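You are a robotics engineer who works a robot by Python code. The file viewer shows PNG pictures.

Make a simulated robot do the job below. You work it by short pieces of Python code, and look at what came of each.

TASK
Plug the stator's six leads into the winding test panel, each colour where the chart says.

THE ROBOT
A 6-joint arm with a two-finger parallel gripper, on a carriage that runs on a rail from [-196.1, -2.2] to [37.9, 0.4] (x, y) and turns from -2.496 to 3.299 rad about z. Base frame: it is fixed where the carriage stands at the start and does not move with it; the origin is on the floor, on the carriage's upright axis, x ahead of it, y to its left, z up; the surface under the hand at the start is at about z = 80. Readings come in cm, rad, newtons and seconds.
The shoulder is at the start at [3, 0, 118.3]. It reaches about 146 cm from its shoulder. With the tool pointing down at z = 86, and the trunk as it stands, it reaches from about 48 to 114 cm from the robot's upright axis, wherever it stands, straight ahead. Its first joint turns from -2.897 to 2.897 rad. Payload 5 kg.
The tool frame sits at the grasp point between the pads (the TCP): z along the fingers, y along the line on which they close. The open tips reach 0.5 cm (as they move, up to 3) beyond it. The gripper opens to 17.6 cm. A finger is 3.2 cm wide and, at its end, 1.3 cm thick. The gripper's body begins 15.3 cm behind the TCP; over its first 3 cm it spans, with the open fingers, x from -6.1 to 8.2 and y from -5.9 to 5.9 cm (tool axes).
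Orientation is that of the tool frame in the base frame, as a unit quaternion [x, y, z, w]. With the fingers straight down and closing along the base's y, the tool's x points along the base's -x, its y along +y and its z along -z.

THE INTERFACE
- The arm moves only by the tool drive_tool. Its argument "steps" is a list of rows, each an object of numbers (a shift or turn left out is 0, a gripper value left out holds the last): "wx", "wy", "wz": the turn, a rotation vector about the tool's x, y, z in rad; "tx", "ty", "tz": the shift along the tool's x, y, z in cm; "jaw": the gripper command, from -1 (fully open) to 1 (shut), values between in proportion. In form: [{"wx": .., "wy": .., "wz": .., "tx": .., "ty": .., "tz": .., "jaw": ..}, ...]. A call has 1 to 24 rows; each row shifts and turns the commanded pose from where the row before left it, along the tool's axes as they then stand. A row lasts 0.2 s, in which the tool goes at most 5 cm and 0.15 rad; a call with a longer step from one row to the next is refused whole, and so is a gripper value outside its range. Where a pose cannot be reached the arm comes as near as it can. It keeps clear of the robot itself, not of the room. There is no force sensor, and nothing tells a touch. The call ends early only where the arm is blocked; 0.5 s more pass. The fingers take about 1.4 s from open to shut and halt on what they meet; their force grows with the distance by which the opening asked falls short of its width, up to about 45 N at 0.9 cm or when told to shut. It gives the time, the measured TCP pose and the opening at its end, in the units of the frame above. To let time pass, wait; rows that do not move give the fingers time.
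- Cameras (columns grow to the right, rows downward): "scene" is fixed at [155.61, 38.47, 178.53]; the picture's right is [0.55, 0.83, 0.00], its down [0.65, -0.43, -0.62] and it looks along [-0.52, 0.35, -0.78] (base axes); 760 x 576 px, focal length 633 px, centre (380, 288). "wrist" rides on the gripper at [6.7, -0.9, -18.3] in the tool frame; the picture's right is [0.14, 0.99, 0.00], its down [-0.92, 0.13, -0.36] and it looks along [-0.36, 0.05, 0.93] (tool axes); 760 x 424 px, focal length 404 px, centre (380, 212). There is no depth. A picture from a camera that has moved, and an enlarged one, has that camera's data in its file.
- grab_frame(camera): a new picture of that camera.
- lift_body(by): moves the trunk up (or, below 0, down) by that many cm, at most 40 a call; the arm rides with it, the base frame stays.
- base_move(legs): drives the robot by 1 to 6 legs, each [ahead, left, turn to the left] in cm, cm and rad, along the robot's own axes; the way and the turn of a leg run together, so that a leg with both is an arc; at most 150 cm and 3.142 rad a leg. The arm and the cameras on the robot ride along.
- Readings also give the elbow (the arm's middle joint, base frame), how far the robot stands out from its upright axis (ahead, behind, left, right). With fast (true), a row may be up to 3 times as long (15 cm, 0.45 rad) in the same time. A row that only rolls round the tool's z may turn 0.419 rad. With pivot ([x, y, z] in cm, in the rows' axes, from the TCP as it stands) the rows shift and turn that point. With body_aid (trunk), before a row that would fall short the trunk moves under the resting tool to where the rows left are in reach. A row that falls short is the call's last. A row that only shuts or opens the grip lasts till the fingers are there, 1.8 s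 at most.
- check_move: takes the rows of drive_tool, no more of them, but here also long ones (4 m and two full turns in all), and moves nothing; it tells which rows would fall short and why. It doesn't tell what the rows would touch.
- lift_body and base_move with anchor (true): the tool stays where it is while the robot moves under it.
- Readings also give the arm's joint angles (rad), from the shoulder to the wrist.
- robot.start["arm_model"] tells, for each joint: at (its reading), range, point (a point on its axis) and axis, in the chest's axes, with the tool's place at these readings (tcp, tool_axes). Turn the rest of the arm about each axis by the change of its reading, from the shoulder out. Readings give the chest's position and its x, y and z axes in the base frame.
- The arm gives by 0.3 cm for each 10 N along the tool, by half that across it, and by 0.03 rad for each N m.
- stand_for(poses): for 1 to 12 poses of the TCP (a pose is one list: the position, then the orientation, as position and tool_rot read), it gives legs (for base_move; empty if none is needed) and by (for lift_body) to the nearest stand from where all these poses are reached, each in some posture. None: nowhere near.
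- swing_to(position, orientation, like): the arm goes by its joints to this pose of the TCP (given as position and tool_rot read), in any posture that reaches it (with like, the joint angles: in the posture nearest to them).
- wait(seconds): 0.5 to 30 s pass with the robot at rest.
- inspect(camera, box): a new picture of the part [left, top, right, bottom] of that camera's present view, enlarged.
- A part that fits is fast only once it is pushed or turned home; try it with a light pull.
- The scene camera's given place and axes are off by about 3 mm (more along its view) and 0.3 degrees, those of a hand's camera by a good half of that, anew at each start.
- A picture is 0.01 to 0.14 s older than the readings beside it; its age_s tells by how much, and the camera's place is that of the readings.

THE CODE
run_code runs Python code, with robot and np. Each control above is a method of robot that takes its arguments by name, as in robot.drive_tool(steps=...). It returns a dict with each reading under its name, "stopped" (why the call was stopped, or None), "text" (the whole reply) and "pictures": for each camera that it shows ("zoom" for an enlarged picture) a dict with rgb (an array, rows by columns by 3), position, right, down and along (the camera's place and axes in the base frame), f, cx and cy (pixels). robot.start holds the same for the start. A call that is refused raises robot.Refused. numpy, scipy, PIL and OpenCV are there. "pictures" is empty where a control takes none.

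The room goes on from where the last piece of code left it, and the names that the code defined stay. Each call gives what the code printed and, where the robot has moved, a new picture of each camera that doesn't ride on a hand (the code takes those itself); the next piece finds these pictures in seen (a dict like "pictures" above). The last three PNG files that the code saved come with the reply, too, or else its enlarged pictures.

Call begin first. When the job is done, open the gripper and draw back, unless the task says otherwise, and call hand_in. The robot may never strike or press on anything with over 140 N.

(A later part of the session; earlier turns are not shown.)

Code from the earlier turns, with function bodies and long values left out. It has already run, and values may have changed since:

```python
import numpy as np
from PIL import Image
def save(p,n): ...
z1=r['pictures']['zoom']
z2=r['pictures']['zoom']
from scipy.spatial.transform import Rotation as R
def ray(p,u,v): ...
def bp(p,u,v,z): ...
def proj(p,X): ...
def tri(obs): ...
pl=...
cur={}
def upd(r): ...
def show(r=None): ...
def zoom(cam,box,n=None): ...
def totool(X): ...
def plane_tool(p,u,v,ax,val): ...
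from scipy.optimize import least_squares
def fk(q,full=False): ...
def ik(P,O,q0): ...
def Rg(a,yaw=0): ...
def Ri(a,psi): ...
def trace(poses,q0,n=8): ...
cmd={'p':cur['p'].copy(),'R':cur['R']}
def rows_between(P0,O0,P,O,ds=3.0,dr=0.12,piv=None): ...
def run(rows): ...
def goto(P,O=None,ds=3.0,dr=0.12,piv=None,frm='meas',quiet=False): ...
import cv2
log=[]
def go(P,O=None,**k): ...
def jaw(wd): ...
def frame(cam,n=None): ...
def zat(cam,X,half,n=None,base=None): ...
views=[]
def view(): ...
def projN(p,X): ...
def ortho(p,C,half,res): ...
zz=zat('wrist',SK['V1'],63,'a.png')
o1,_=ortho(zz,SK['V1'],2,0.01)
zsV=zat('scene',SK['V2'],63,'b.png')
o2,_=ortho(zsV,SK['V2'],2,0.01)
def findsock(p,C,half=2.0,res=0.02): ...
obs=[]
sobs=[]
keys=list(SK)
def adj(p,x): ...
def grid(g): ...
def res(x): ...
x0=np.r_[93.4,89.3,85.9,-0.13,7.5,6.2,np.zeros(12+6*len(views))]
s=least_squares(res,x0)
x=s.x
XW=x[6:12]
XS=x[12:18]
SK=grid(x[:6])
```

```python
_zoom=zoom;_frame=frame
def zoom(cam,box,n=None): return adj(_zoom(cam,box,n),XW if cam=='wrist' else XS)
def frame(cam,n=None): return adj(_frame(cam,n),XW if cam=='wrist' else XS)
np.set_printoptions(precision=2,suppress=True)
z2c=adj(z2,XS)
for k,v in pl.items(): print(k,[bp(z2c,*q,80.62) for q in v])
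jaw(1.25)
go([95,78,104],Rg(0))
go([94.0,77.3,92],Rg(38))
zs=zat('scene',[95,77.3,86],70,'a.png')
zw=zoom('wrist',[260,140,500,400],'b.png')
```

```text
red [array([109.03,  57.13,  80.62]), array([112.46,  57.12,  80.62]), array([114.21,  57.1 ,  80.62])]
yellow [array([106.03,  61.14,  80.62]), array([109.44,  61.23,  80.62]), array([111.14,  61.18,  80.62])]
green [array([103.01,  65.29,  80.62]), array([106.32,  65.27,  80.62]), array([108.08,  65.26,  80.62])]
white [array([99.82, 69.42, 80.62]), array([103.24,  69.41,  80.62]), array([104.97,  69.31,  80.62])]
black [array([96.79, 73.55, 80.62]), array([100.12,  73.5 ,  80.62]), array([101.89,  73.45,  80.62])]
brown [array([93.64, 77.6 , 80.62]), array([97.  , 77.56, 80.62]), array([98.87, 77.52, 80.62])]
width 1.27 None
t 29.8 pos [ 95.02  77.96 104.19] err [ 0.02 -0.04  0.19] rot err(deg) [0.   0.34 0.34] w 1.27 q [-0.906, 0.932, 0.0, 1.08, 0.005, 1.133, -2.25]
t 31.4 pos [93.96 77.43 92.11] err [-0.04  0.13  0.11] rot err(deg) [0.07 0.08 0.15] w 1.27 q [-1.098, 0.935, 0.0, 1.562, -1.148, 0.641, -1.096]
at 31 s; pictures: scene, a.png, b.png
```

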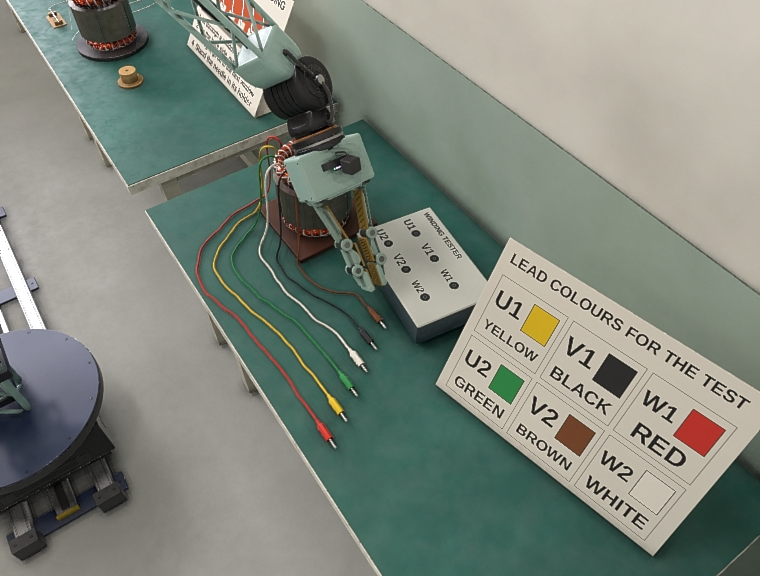

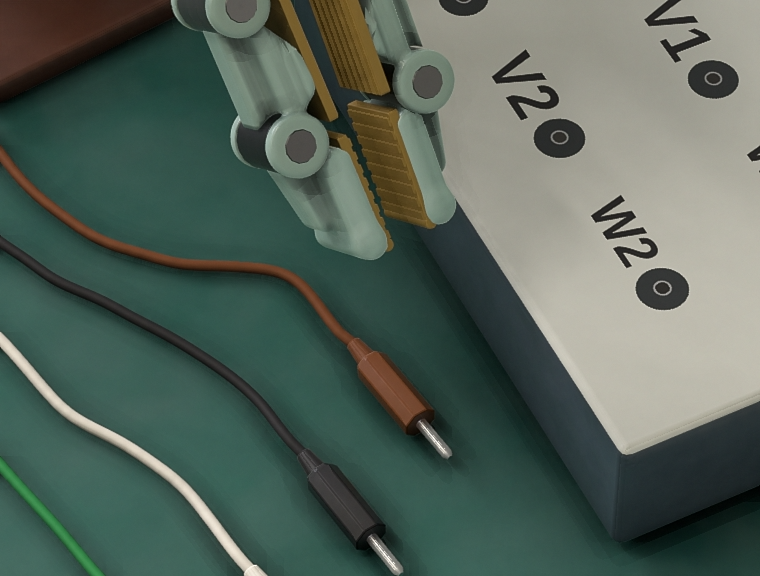

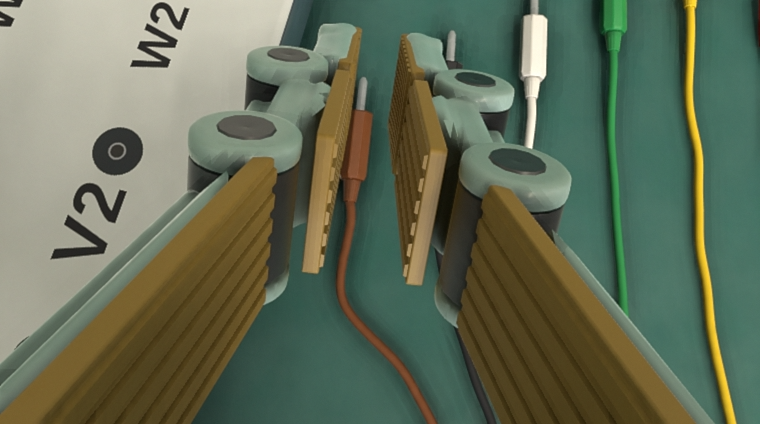

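```python
def toc(X): return cmd['R'].inv().apply(np.array(X)-cmd['p'])
for a,b in [((361,28),(431,228)),((403,35),(391,249))]:
    X,e=tri([(zw,*a),(zs,*b)]);print(toc(X),totool(X),e)
print('tip',tri([(zw,363,77),(zs,450,457)]),tri([(zw,452,30),(zs,401,573)]))
print('rear',tri([(zw,351,201),(zs,352,341)]))
print('V2',tri([(zw,117,151),(zs,559,137)]),SK['V2'])
zw2=zoom('wrist',[335,145,425,265],'a.png')
zs2=zat('scene',[95,77.3,86],40,'b.png')
```

```text
[ 1.77 -0.7   2.65] [ 1.74 -0.56  2.76] [array([0.3, 0.2]), array([ 0.4, -0.1])]
[1.68 0.76 2.71] [1.64 0.9  2.81] [array([2.4, 1.6]), array([ 2.8, -0.6])]
tip (array([99.1 , 77.49, 80.84]), [array([1.3, 0.8]), array([ 2. , -0.5])]) (array([102.17,  73.4 ,  80.87]), [array([1.1, 0.7]), array([ 1.9, -0.3])])
rear (array([93.07, 77.34, 80.97]), [array([1.3, 0.9]), array([ 1.9, -0.2])])
V2 (array([92.97, 86.21, 86.32]), [array([1.5, 0.6]), array([ 1.3, -0.8])]) [92.81 86.29 86.  ]
at 31 s; pictures: a.png, b.png
```

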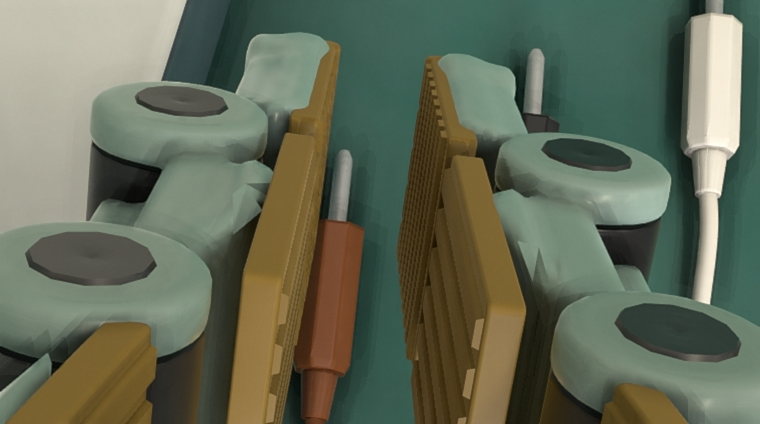

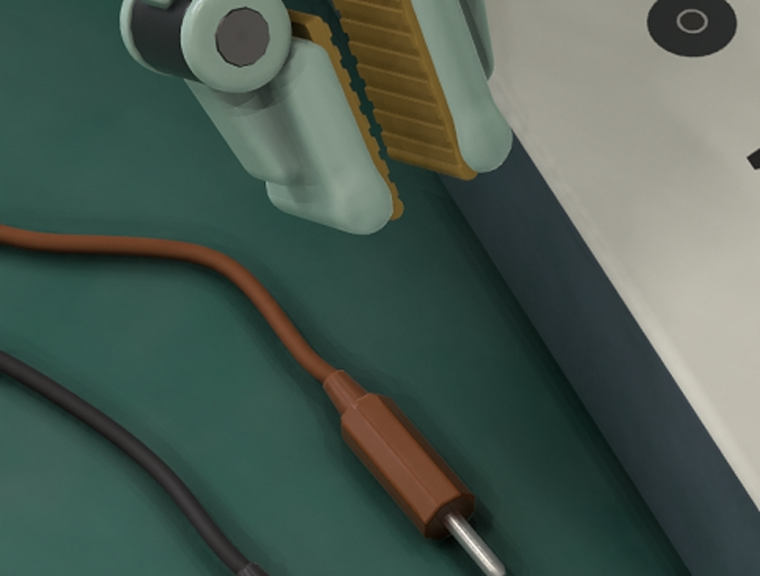

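```python
print([bp(zs2,*q,80.6) for q in [(450,515),(362,412),(335,378)]])
jaw(2.2)
go([93.7,77.45,87.5],Rg(38),ds=1.5)
go([93.7,77.45,84.8],Rg(38),ds=1)
zs=zat('scene',[95,77.3,82],63,'a.png')
zw=zoom('wrist',[317,120,443,190],'b.png')
w=frame('wrist','c.png')
```

```text
[array([97.09, 77.5 , 80.6 ]), array([93.94, 77.44, 80.6 ]), array([92.9 , 77.46, 80.6 ])]
width 2.28 None
t 33.1 pos [93.51 77.28 87.57] err [-0.19 -0.17  0.07] rot err(deg) [ 0.   -0.07  0.  ] w 2.28 q [-1.101, 0.988, 0.0, 1.564, -1.215, 0.625, -1.011]
t 34.1 pos [93.63 77.22 84.88] err [-0.07 -0.23  0.08] rot err(deg) [ 0.11 -0.07  0.04] w 2.28 q [-1.101, 1.021, 0.0, 1.557, -1.25, 0.616, -0.967]
at 34 s; pictures: scene, a.png, b.png, c.png
```

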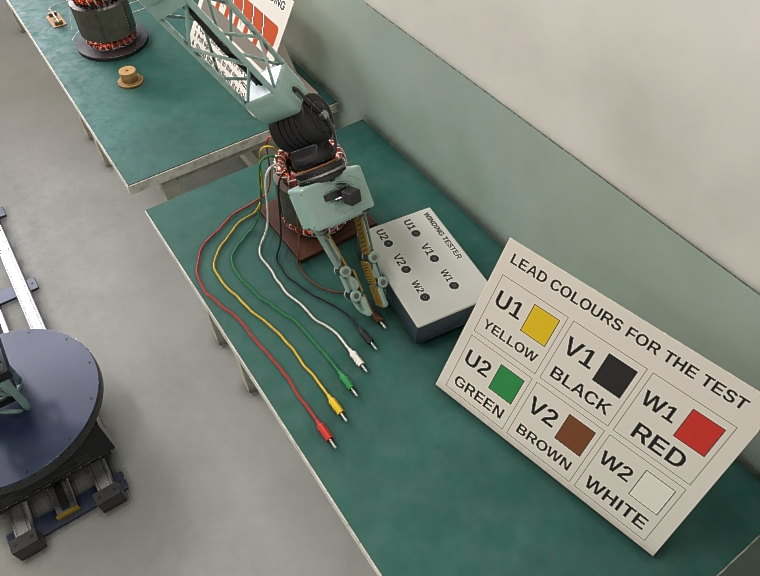

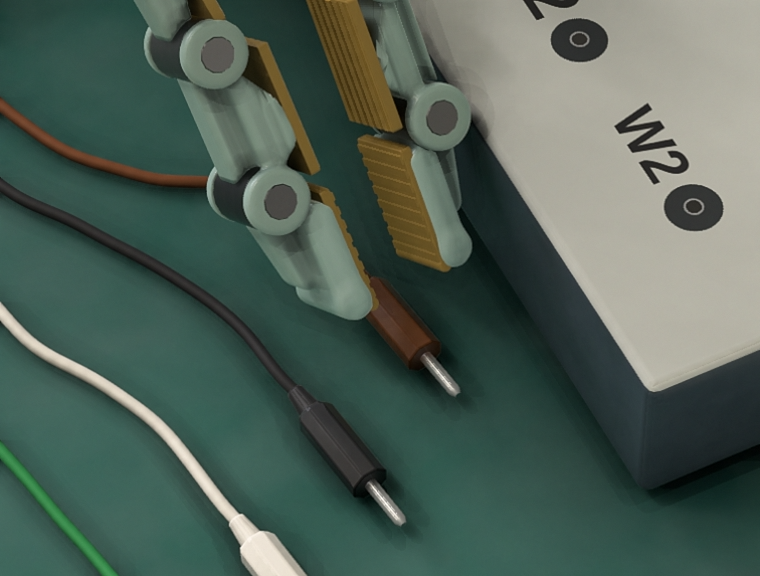

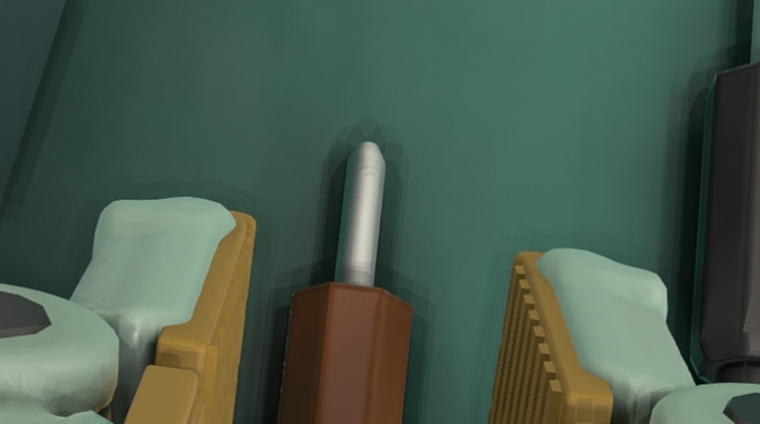

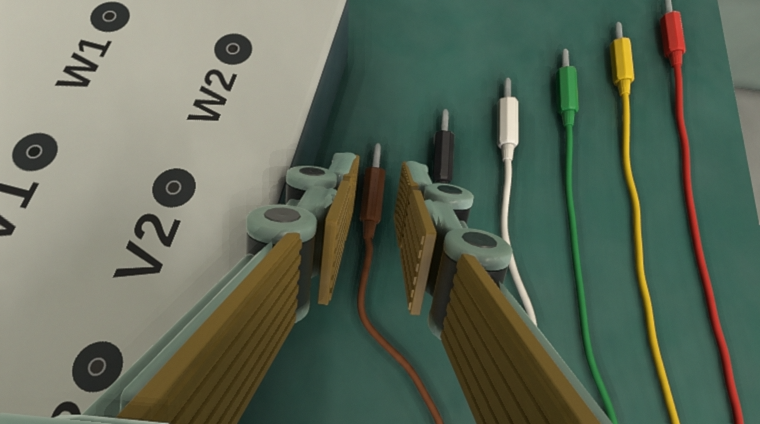

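```python
L,e1=tri([(zw,254,217),(zs,446,269)]);Rr,e2=tri([(zw,516,255),(zs,375,309)]);T,e3=tri([(zw,369,144),(zs,457,393)])
print(L,Rr,T,e1,e2,e3);M=(L+Rr)/2;print('upper corner mid',M,toc(M),'lower corner',M-3.2*cmd['R'].apply([1,0,0]),'rel tip',M-3.2*cmd['R'].apply([1,0,0])-T)
```

```text
[96.6  78.59 83.74] [96.6  76.12 83.56] [98.95 77.52 80.7 ] [array([-3.1, -1.9]), array([-1. ,  0.3])] [array([10.9,  7.1]), array([ 3.7, -0.7])] [array([3. , 1.8]), array([ 1.1, -0.3])]
upper corner mid [96.6  77.36 83.65] [1.58 0.09 2.69] lower corner [94.08 77.36 81.68] rel tip [-4.87 -0.16  0.98]
at 34 s; pictures: none, as the robot has not moved
```

```python
go([93.82,77.6,83.4],Rg(38),ds=0.5)
zs=zat('scene',[95,77.3,82],63,'a.png')
jaw(0);show()
zs=zat('scene',[95,77.3,82],63,'b.png')
zw=zoom('wrist',[300,110,460,260],'c.png')
```

```text
t 35.2 pos [93.68 77.57 83.54] err [-0.14 -0.03  0.14] rot err(deg) [ 0.   -0.07  0.  ] w 2.28 q [-1.101, 1.04, 0.0, 1.546, -1.262, 0.611, -0.953]
width 1.19 None
t 35.9 pos [93.68, 77.58, 83.53] rot [0.945, 0.0, 0.326, 0.0] w 1.19 q [-1.101, 1.04, 0.0, 1.546, -1.262, 0.611, -0.953] stopped None
at 36 s; pictures: scene, a.png, b.png, c.png
```

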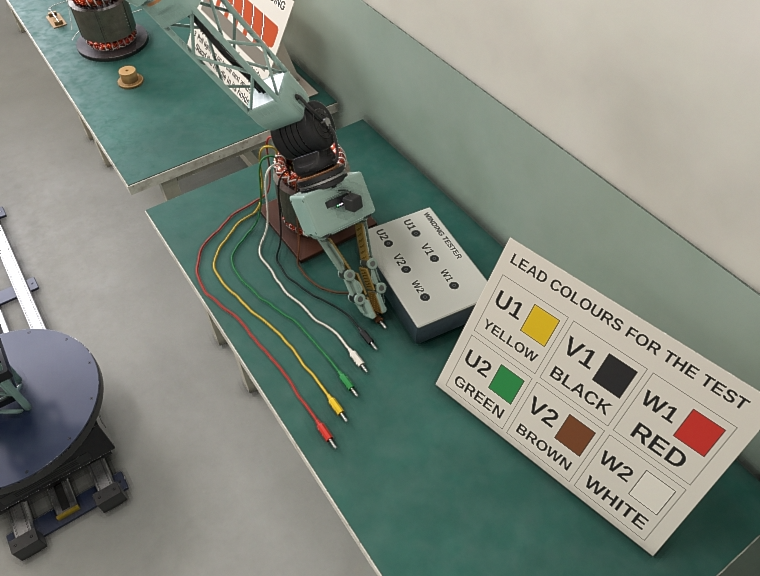

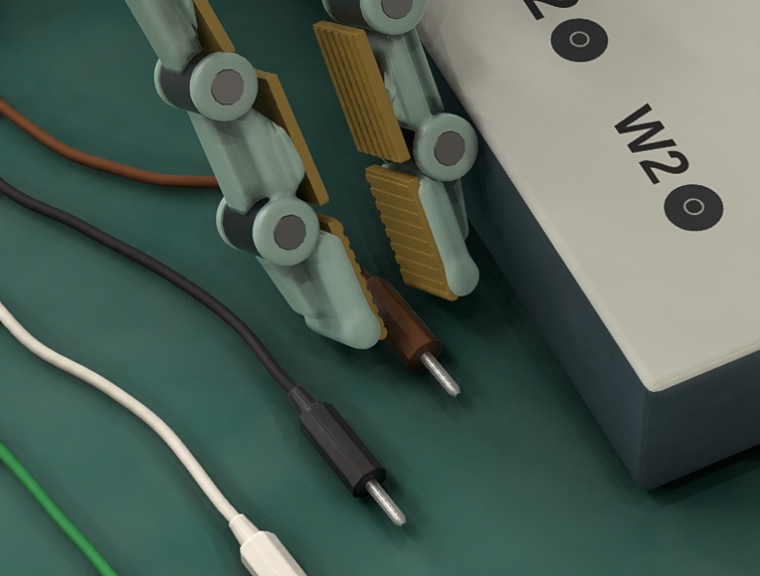

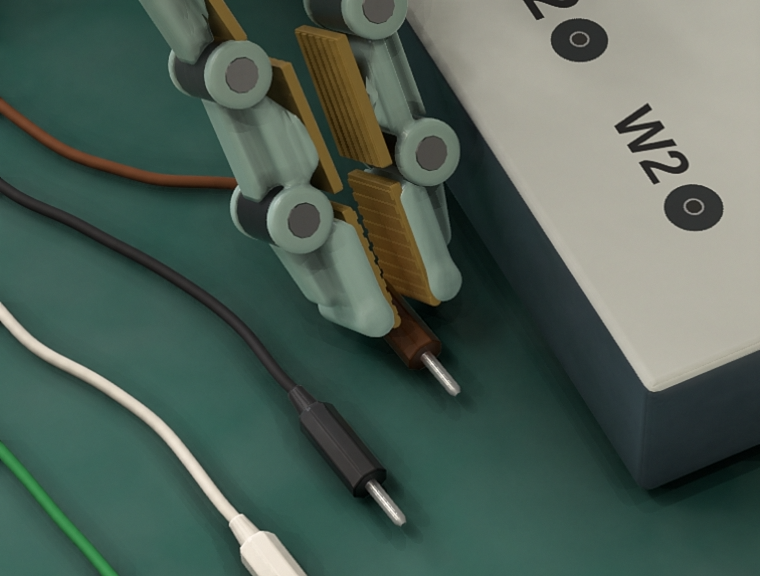

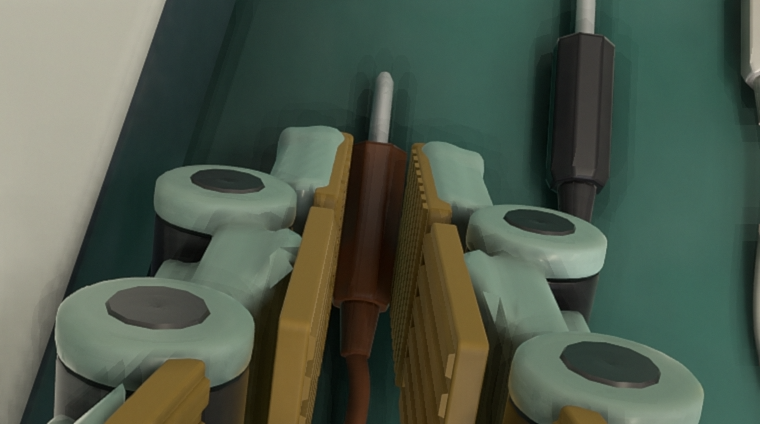

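```python
T,e=tri([(zw,385,73),(zs,457,393)]);TIP=toc(T);AX=cmd['R'].inv().apply([1,0,0]);print(T,e,TIP,AX)
go([93.5,77.4,87],ds=1)
go([93,77,94],ds=2)
zw=zoom('wrist',[300,110,460,260],'a.png')
zs=zat('scene',cmd['p']+cmd['R'].apply(TIP),63,'b.png')
```

```text
[98.87 77.61 80.55] [array([2.8, 1.7]), array([ 2.1, -0.6])] [ 2.23 -0.01  5.35] [0.79 0.   0.62]
t 37.2 pos [93.54 77.17 87.05] err [ 0.04 -0.23  0.05] rot err(deg) [0.07 0.08 0.15] w 1.19 q [-1.101, 0.991, 0.0, 1.566, -1.22, 0.62, -1.004]
t 38.4 pos [92.92 77.03 94.27] err [-0.08  0.03  0.27] rot err(deg) [0.03 0.08 0.25] w 1.19 q [-1.105, 0.902, 0.0, 1.583, -1.127, 0.649, -1.114]
at 39 s; pictures: scene, a.png, b.png
```

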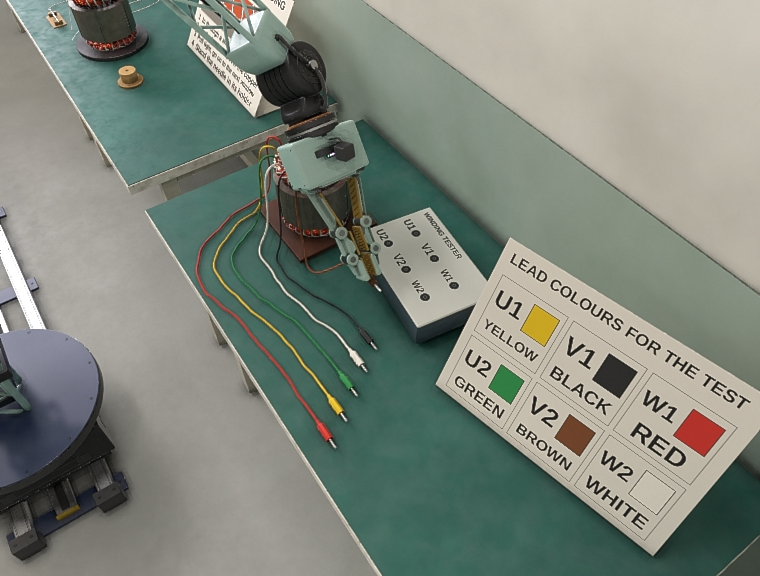

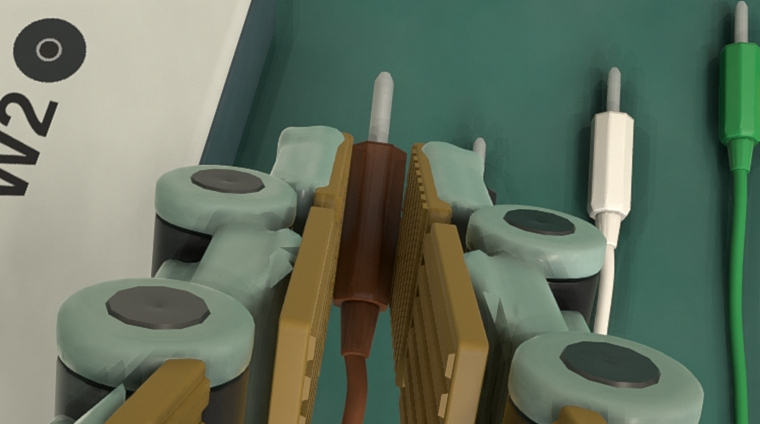

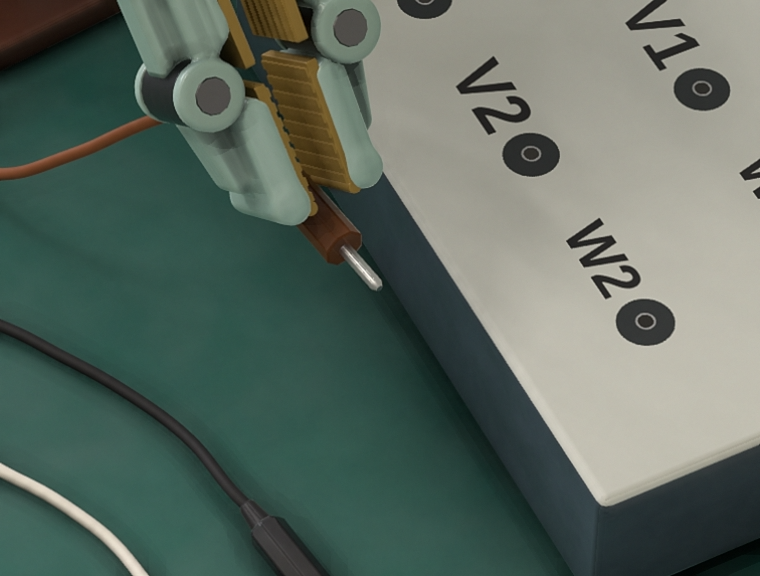

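```python
def tipgo(X,O=None,**k):
    O=cmd['R'] if O is None else O
    return go(np.array(X)-O.apply(TIP),O,piv=TIP,**k)
def tipnow(): return cmd['p']+cmd['R'].apply(TIP)
O=Ri(38,-95)
trace([(np.array([94,81,92])-Rg(0).apply(TIP),Rg(0)),(np.array([93,85,92])-O.apply(TIP),O)],cur['q'],12)
tipgo([95,80,91],Rg(0),dr=0.1)
tipgo([93,84,91],O,dr=0.1)
tipgo(SK['V2']+[0,0,3],O,ds=1.5)
zw=zoom('wrist',[300,70,460,220],'a.png')
zs=zat('scene',SK['V2']+[0,0,3],63,'b.png')
```

```text
[91.77 80.99 97.35] [-0.95  0.99  0.    1.11  0.    1.05 -2.2 ] 0.0
[92.75 82.17 97.05] [-0.78  0.88  0.    1.75  1.97  0.59 -2.53] 0.0
t 40.5 pos [92.64 79.96 96.53] err [-0.13 -0.03  0.18] rot err(deg) [-0.46  0.    0.34] w 1.19 q [-0.941, 0.993, 0.0, 1.115, -0.005, 1.04, -2.215]
t 44.6 pos [92.69 81.21 96.15] err [-0.06  0.04  0.1 ] rot err(deg) [-0.11 -0.12 -0.29] w 1.19 q [-0.771, 0.881, 0.0, 1.773, 2.0, 0.602, -2.571]
t 45.7 pos [92.44 83.44 94.1 ] err [-0.12 -0.01  0.04] rot err(deg) [-0.36 -0.14 -0.04] w 1.19 q [-0.796, 0.92, 0.0, 1.731, 2.016, 0.59, -2.571]
at 46 s; pictures: scene, a.png, b.png
```

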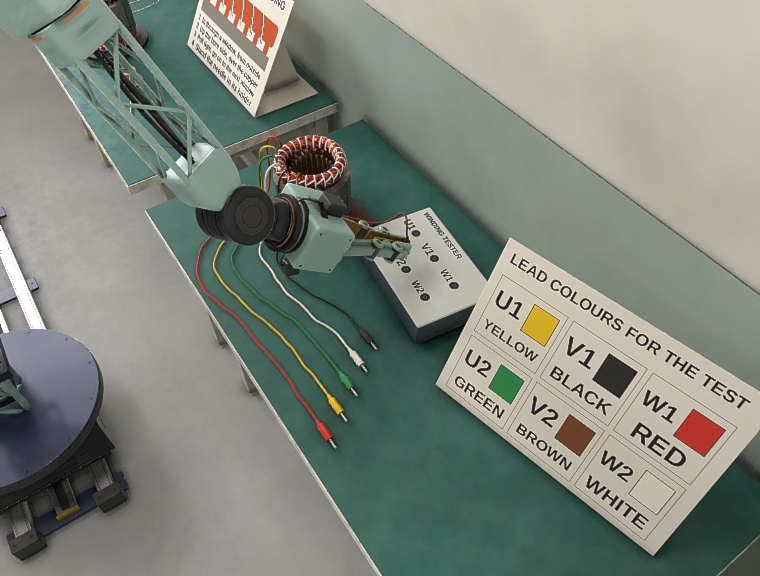

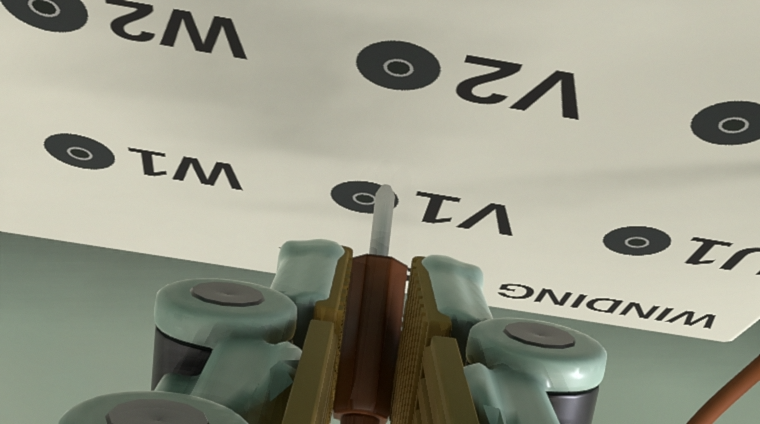

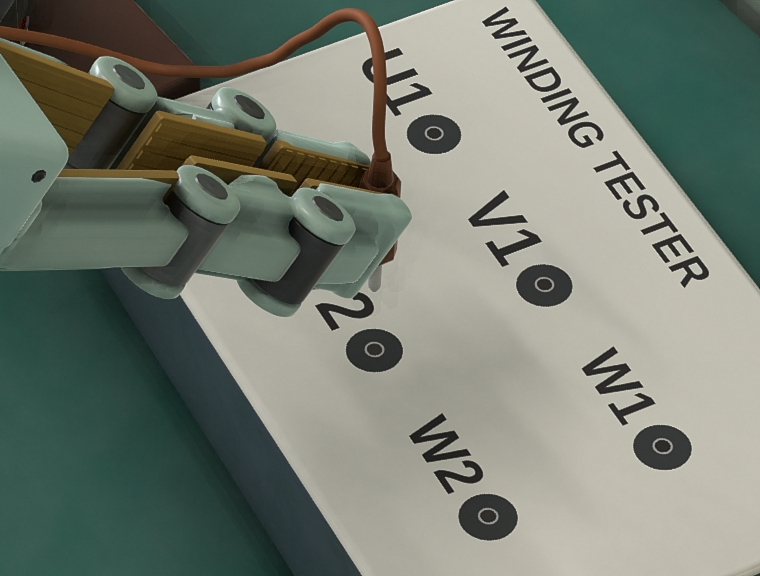

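```python
Sx,e=tri([(zw,398,67),(zs,374,349)]);T,e2=tri([(zw,386,185),(zs,374.5,290)]);print(Sx,e,T,e2,T-Sx)
tipgo(SK['V2']+[0,0,0.8]-np.r_[(T-Sx)[:2],0],ds=0.7)
WB=[317,100,443,170]
def crop(p,X,hw,k):
    u,v=proj(p,X);u0=int(u-hw);v0=int(v-hw*0.7);im=Image.fromarray(p['rgb']).crop((u0,v0,u0+2*hw,v0+int(1.4*hw))).resize((2*hw*k,int(1.4*hw)*k),Image.BICUBIC)
    q=dict(p);q['rgb']=np.array(im);q['f']=p['f']*k;q['cx']=(p['cx']-u0)*k;q['cy']=(p['cy']-v0)*k;return q
def look(k,h=0.8):
    global zw,zs,zw0,zs0
    zw0=zat('wrist',SK[k]+[0,0,h],63);zs0=zat('scene',SK[k]+[0,0,h],63)
    zw=crop(zw0,SK[k]+[0,0,h],190,2);zs=crop(zs0,SK[k]+[0,0,h],76,5);save(zw,'a.png');save(zs,'b.png')
look('V2')
```

```text
[92.87 86.23 86.24] [array([-1. , -1.6]), array([ 0.1, -1.2])] [92.82 86.17 89.09] [array([-1.2, -1.7]), array([-0.1, -1.3])] [-0.05 -0.06  2.85]
t 46.9 pos [92.44 83.26 91.96] err [-0.17 -0.25  0.1 ] rot err(deg) [-0.22 -0.15 -0.04] w 1.19 q [-0.794, 0.948, 0.0, 1.73, 2.053, 0.602, -2.615]
at 47 s; pictures: scene, a.png, b.png
```

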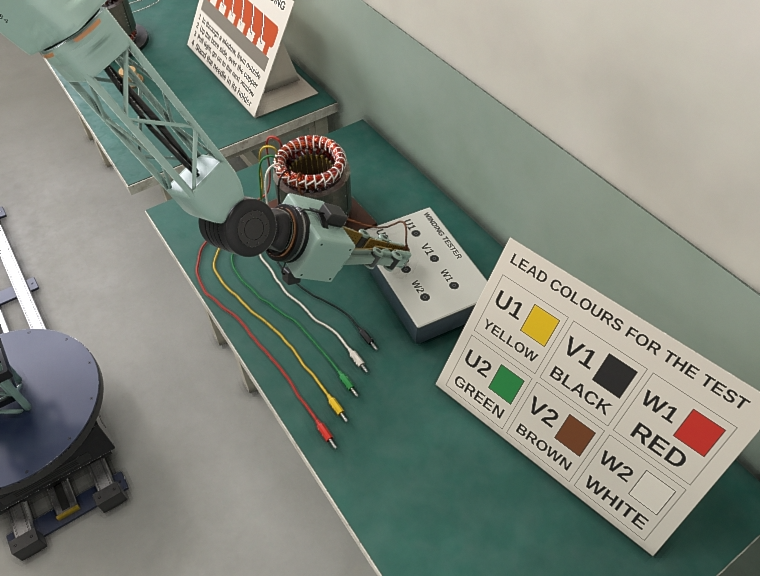

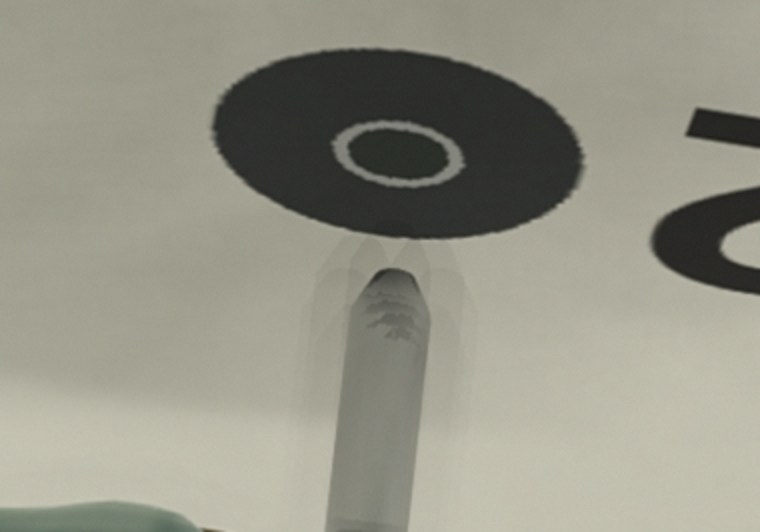

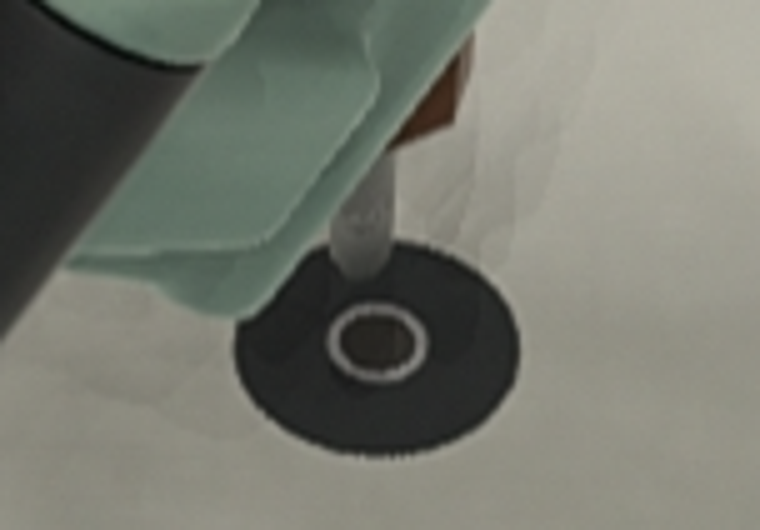

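```python
def rel(sw,ss,tw,ts):
    Sx,e=tri([(zw,*sw),(zs,*ss)]);T,e2=tri([(zw,*tw),(zs,*ts)]);print('sock',Sx,e,'tip',T,e2,'rel',T-Sx);return T-Sx
d=rel((398,154),(378,342),(395,277),(361,270))
go(cmd['p']-d+[0,0,0.3],ds=0.3)
look('V2',0.5)
```

```text
sock [92.82 86.28 86.15] [array([-5.2, -7.6]), array([-0.2, -7. ])] tip [92.76 86.17 86.88] [array([-6. , -8.4]), array([-0.4, -7.8])] rel [-0.06 -0.12  0.73]
t 47.7 pos [92.43 83.51 91.57] err [-0.24 -0.12  0.14] rot err(deg) [-0.36 -0.14 -0.04] w 1.19 q [-0.796, 0.953, 0.0, 1.723, 2.051, 0.602, -2.613]
at 48 s; pictures: scene, a.png, b.png
```

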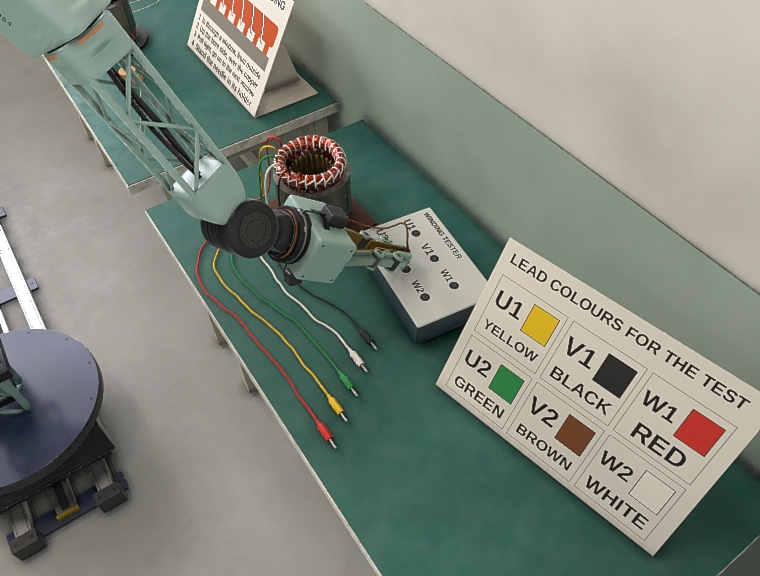

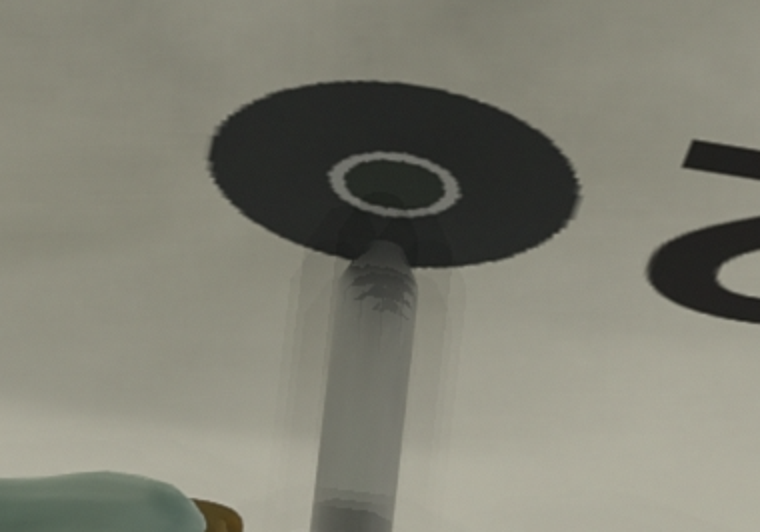

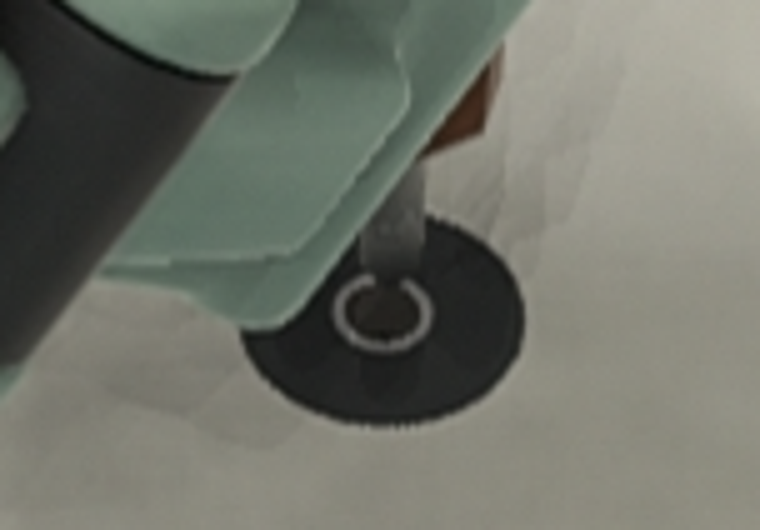

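```python
d=rel((394,184),(383,312),(381,249),(391,279))
go(cmd['p']-d*[0.7,0.7,1]+[0,0,0.05],ds=0.2)
go(cmd['p']+[0,0,-0.5],ds=0.15)
look('V2',0.5)
```

```text
sock [92.8  86.31 86.04] [array([-0.3, -0.5]), array([-0. , -0.4])] tip [92.83 86.34 86.38] [array([-0.9, -1.2]), array([-0.1, -1.1])] rel [0.03 0.03 0.34]
t 48.3 pos [92.6  83.55 91.37] err [-0.05 -0.06  0.23] rot err(deg) [-0.36 -0.14 -0.04] w 1.19 q [-0.796, 0.956, 0.0, 1.723, 2.056, 0.604, -2.618]
t 49.4 pos [92.48 83.46 90.76] err [-0.17 -0.15  0.12] rot err(deg) [-0.29 -0.22 -0.07] w 1.19 q [-0.796, 0.963, 0.0, 1.724, 2.068, 0.607, -2.634]
at 49 s; pictures: scene, a.png, b.png
```

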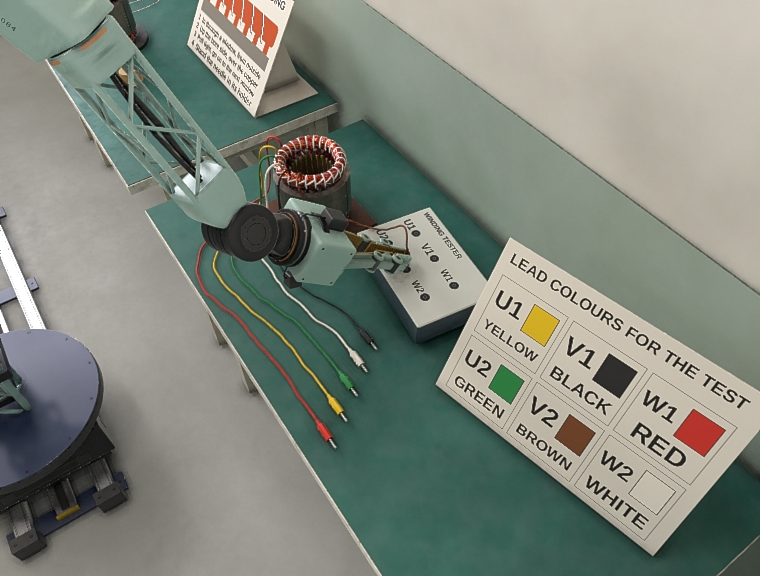

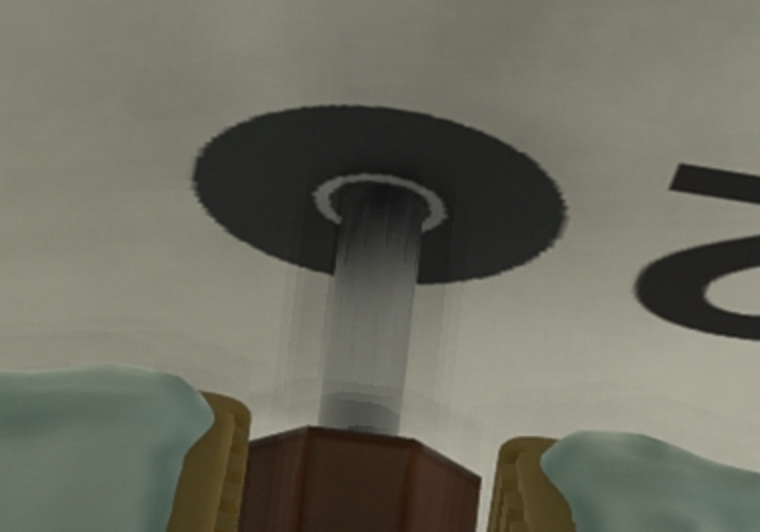

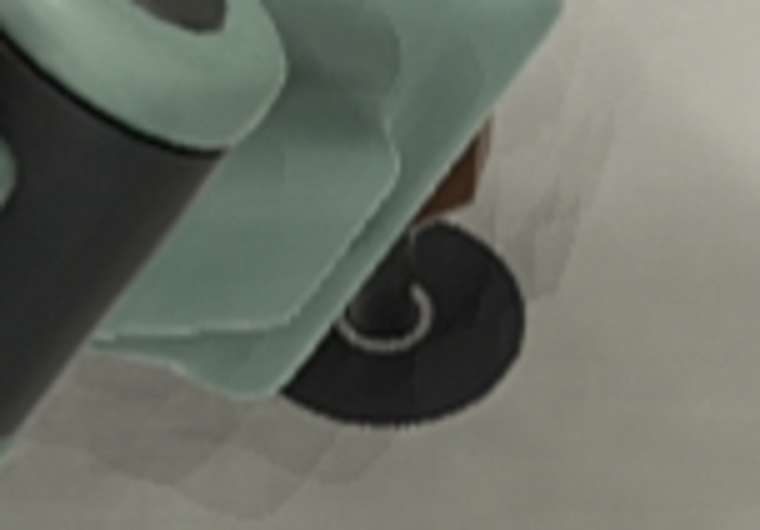

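```python
go(cmd['p']+[0,0,-0.7],ds=0.2)
look('V2',0.5);save(zw,'c.png')
go(cmd['p']+[0,0,-0.65],ds=0.2)
look('V2',0.5)
```

```text
t 50.5 pos [92.53 83.47 90.03] err [-0.12 -0.14  0.09] rot err(deg) [-0.07 -0.16 -0.03] w 1.19 q [-0.794, 0.974, 0.0, 1.723, 2.077, 0.614, -2.646]
t 51.4 pos [92.47 83.43 89.79] err [-0.18 -0.18  0.5 ] rot err(deg) [ 0.18 -0.13 -0.11] w 1.19 q [-0.794, 0.979, 0.0, 1.723, 2.086, 0.623, -2.655]
at 51 s; pictures: scene, c.png, a.png, b.png
```

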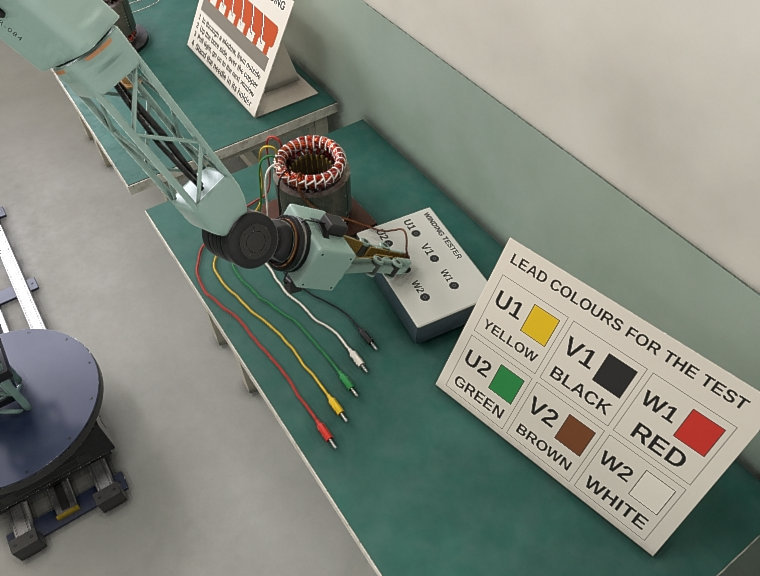

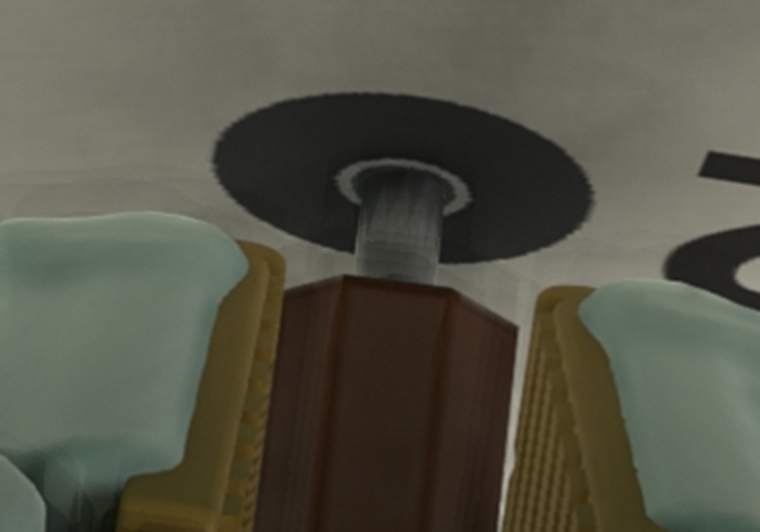

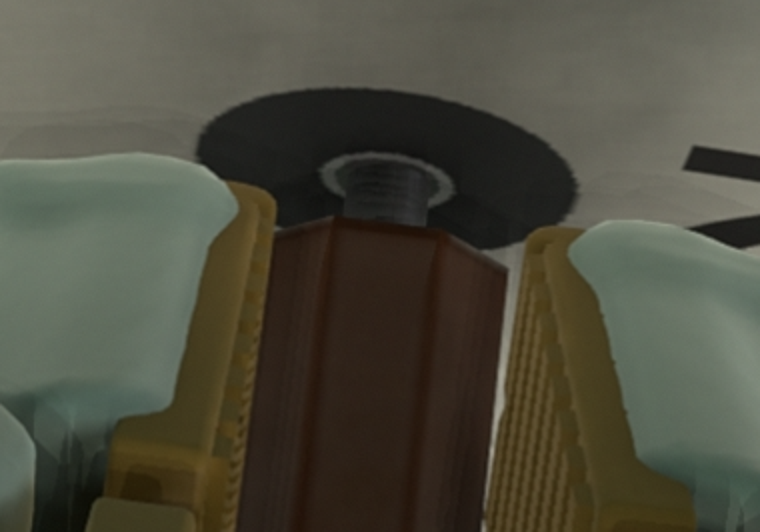

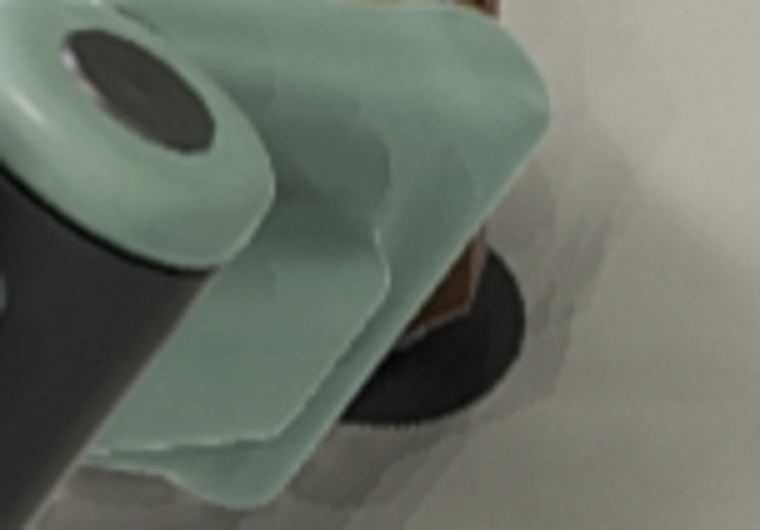

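```python
go(cmd['p']+[0,0,-0.35],ds=0.15)
look('V2',0.5);save(zw,'c.png')
go(cmd['p']+[0,0,-0.3],ds=0.15)
look('V2',0.5)
```

```text
t 52.3 pos [92.46 83.48 89.44] err [-0.19 -0.13  0.5 ] rot err(deg) [ 0.11 -0.05  0.11] w 1.19 q [-0.792, 0.984, 0.0, 1.717, 2.077, 0.623, -2.649]
t 53.0 pos [92.6  83.5  89.37] err [-0.05 -0.11  0.73] rot err(deg) [0.59 0.03 0.07] w 1.19 q [-0.791, 0.988, 0.0, 1.719, 2.086, 0.63, -2.658]
at 53 s; pictures: scene, c.png, a.png, b.png
```

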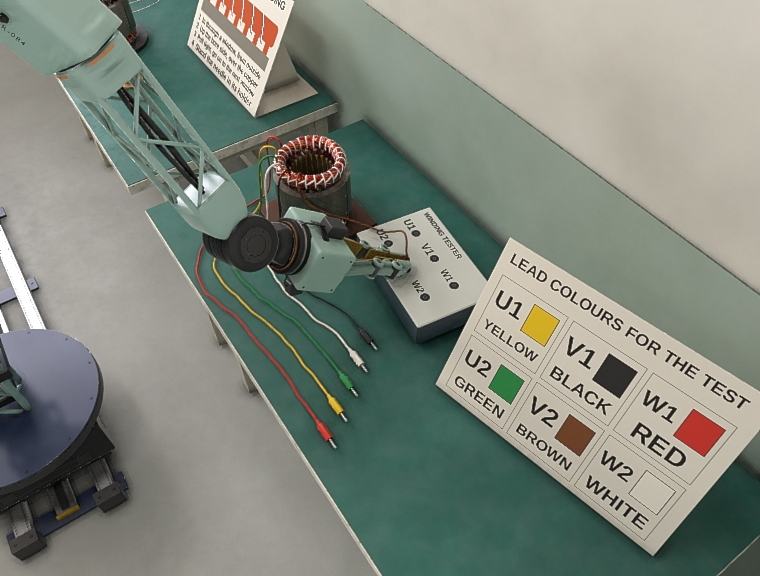

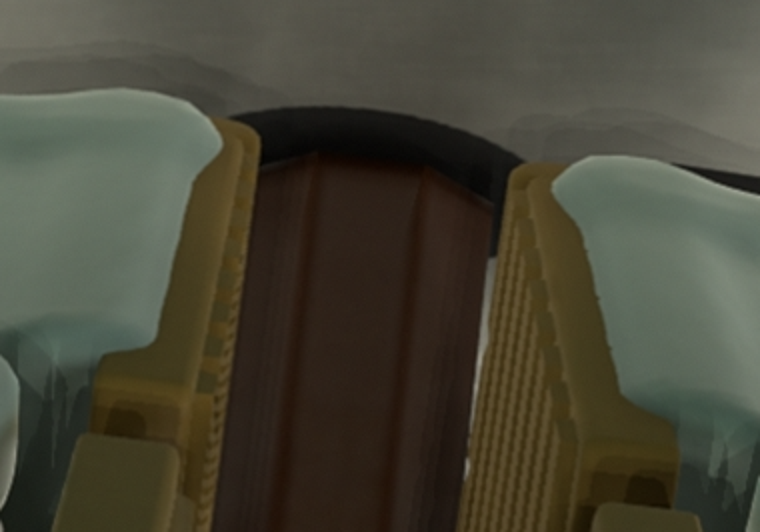

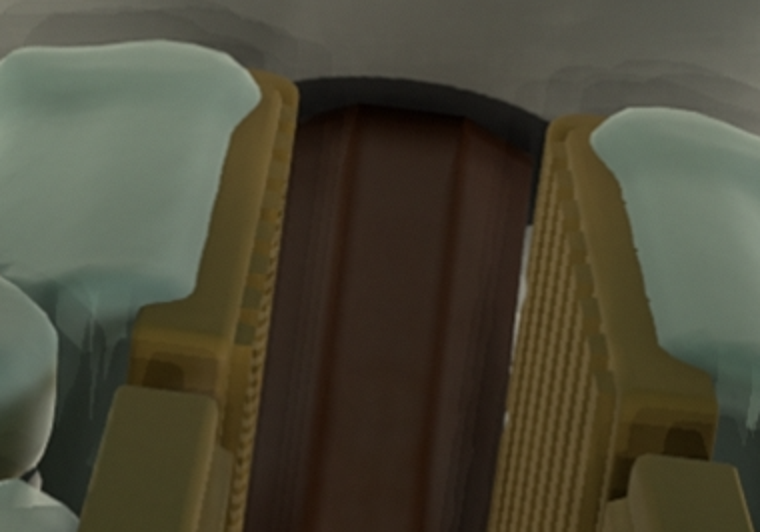

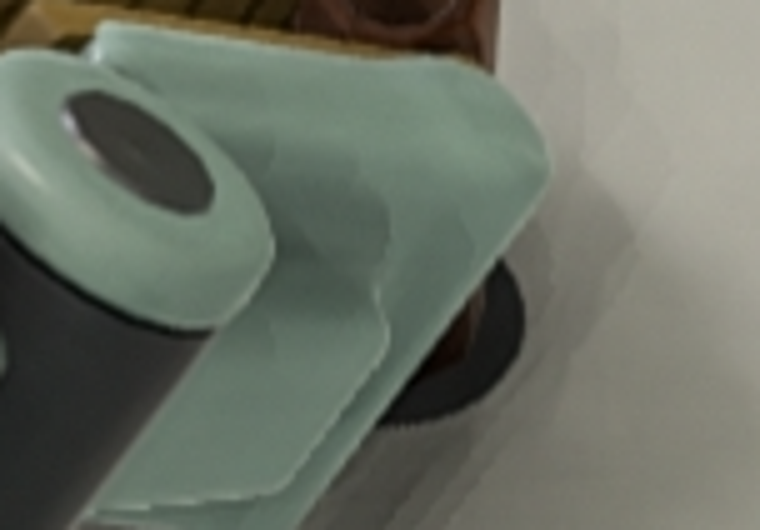

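```python
def strip(ps,n):
    Image.fromarray(np.hstack([p['rgb'][:,100:660] for p in ps])).save(n)
ps=[]
go(cmd['p']+[0,0,-0.2],ds=0.15);look('V2',0.5);ps.append(zw)
go(cmd['p']+[0,0,0.8],ds=0.2);look('V2',0.5);ps.append(zw)
go(cmd['p']+[0,0,0.15],ds=0.15);look('V2',0.5);ps.append(zw)
strip(ps,'c.png')
```

```text
t 53.6 pos [92.6  83.48 89.35] err [-0.05 -0.13  0.91] rot err(deg) [ 0.69 -0.15  0.25] w 1.19 q [-0.792, 0.988, 0.0, 1.723, 2.1, 0.635, -2.674]
t 54.6 pos [92.6  83.51 89.39] err [-0.05 -0.1   0.15] rot err(deg) [-0.07 -0.01  0.04] w 1.19 q [-0.794, 0.983, 0.0, 1.721, 2.086, 0.62, -2.655]
t 55.2 pos [92.6  83.54 89.41] err [-0.05 -0.07  0.02] rot err(deg) [-0.4  -0.11 -0.11] w 1.19 q [-0.796, 0.981, 0.0, 1.719, 2.079, 0.611, -2.648]
at 55 s; pictures: scene, a.png, b.png, c.png
```

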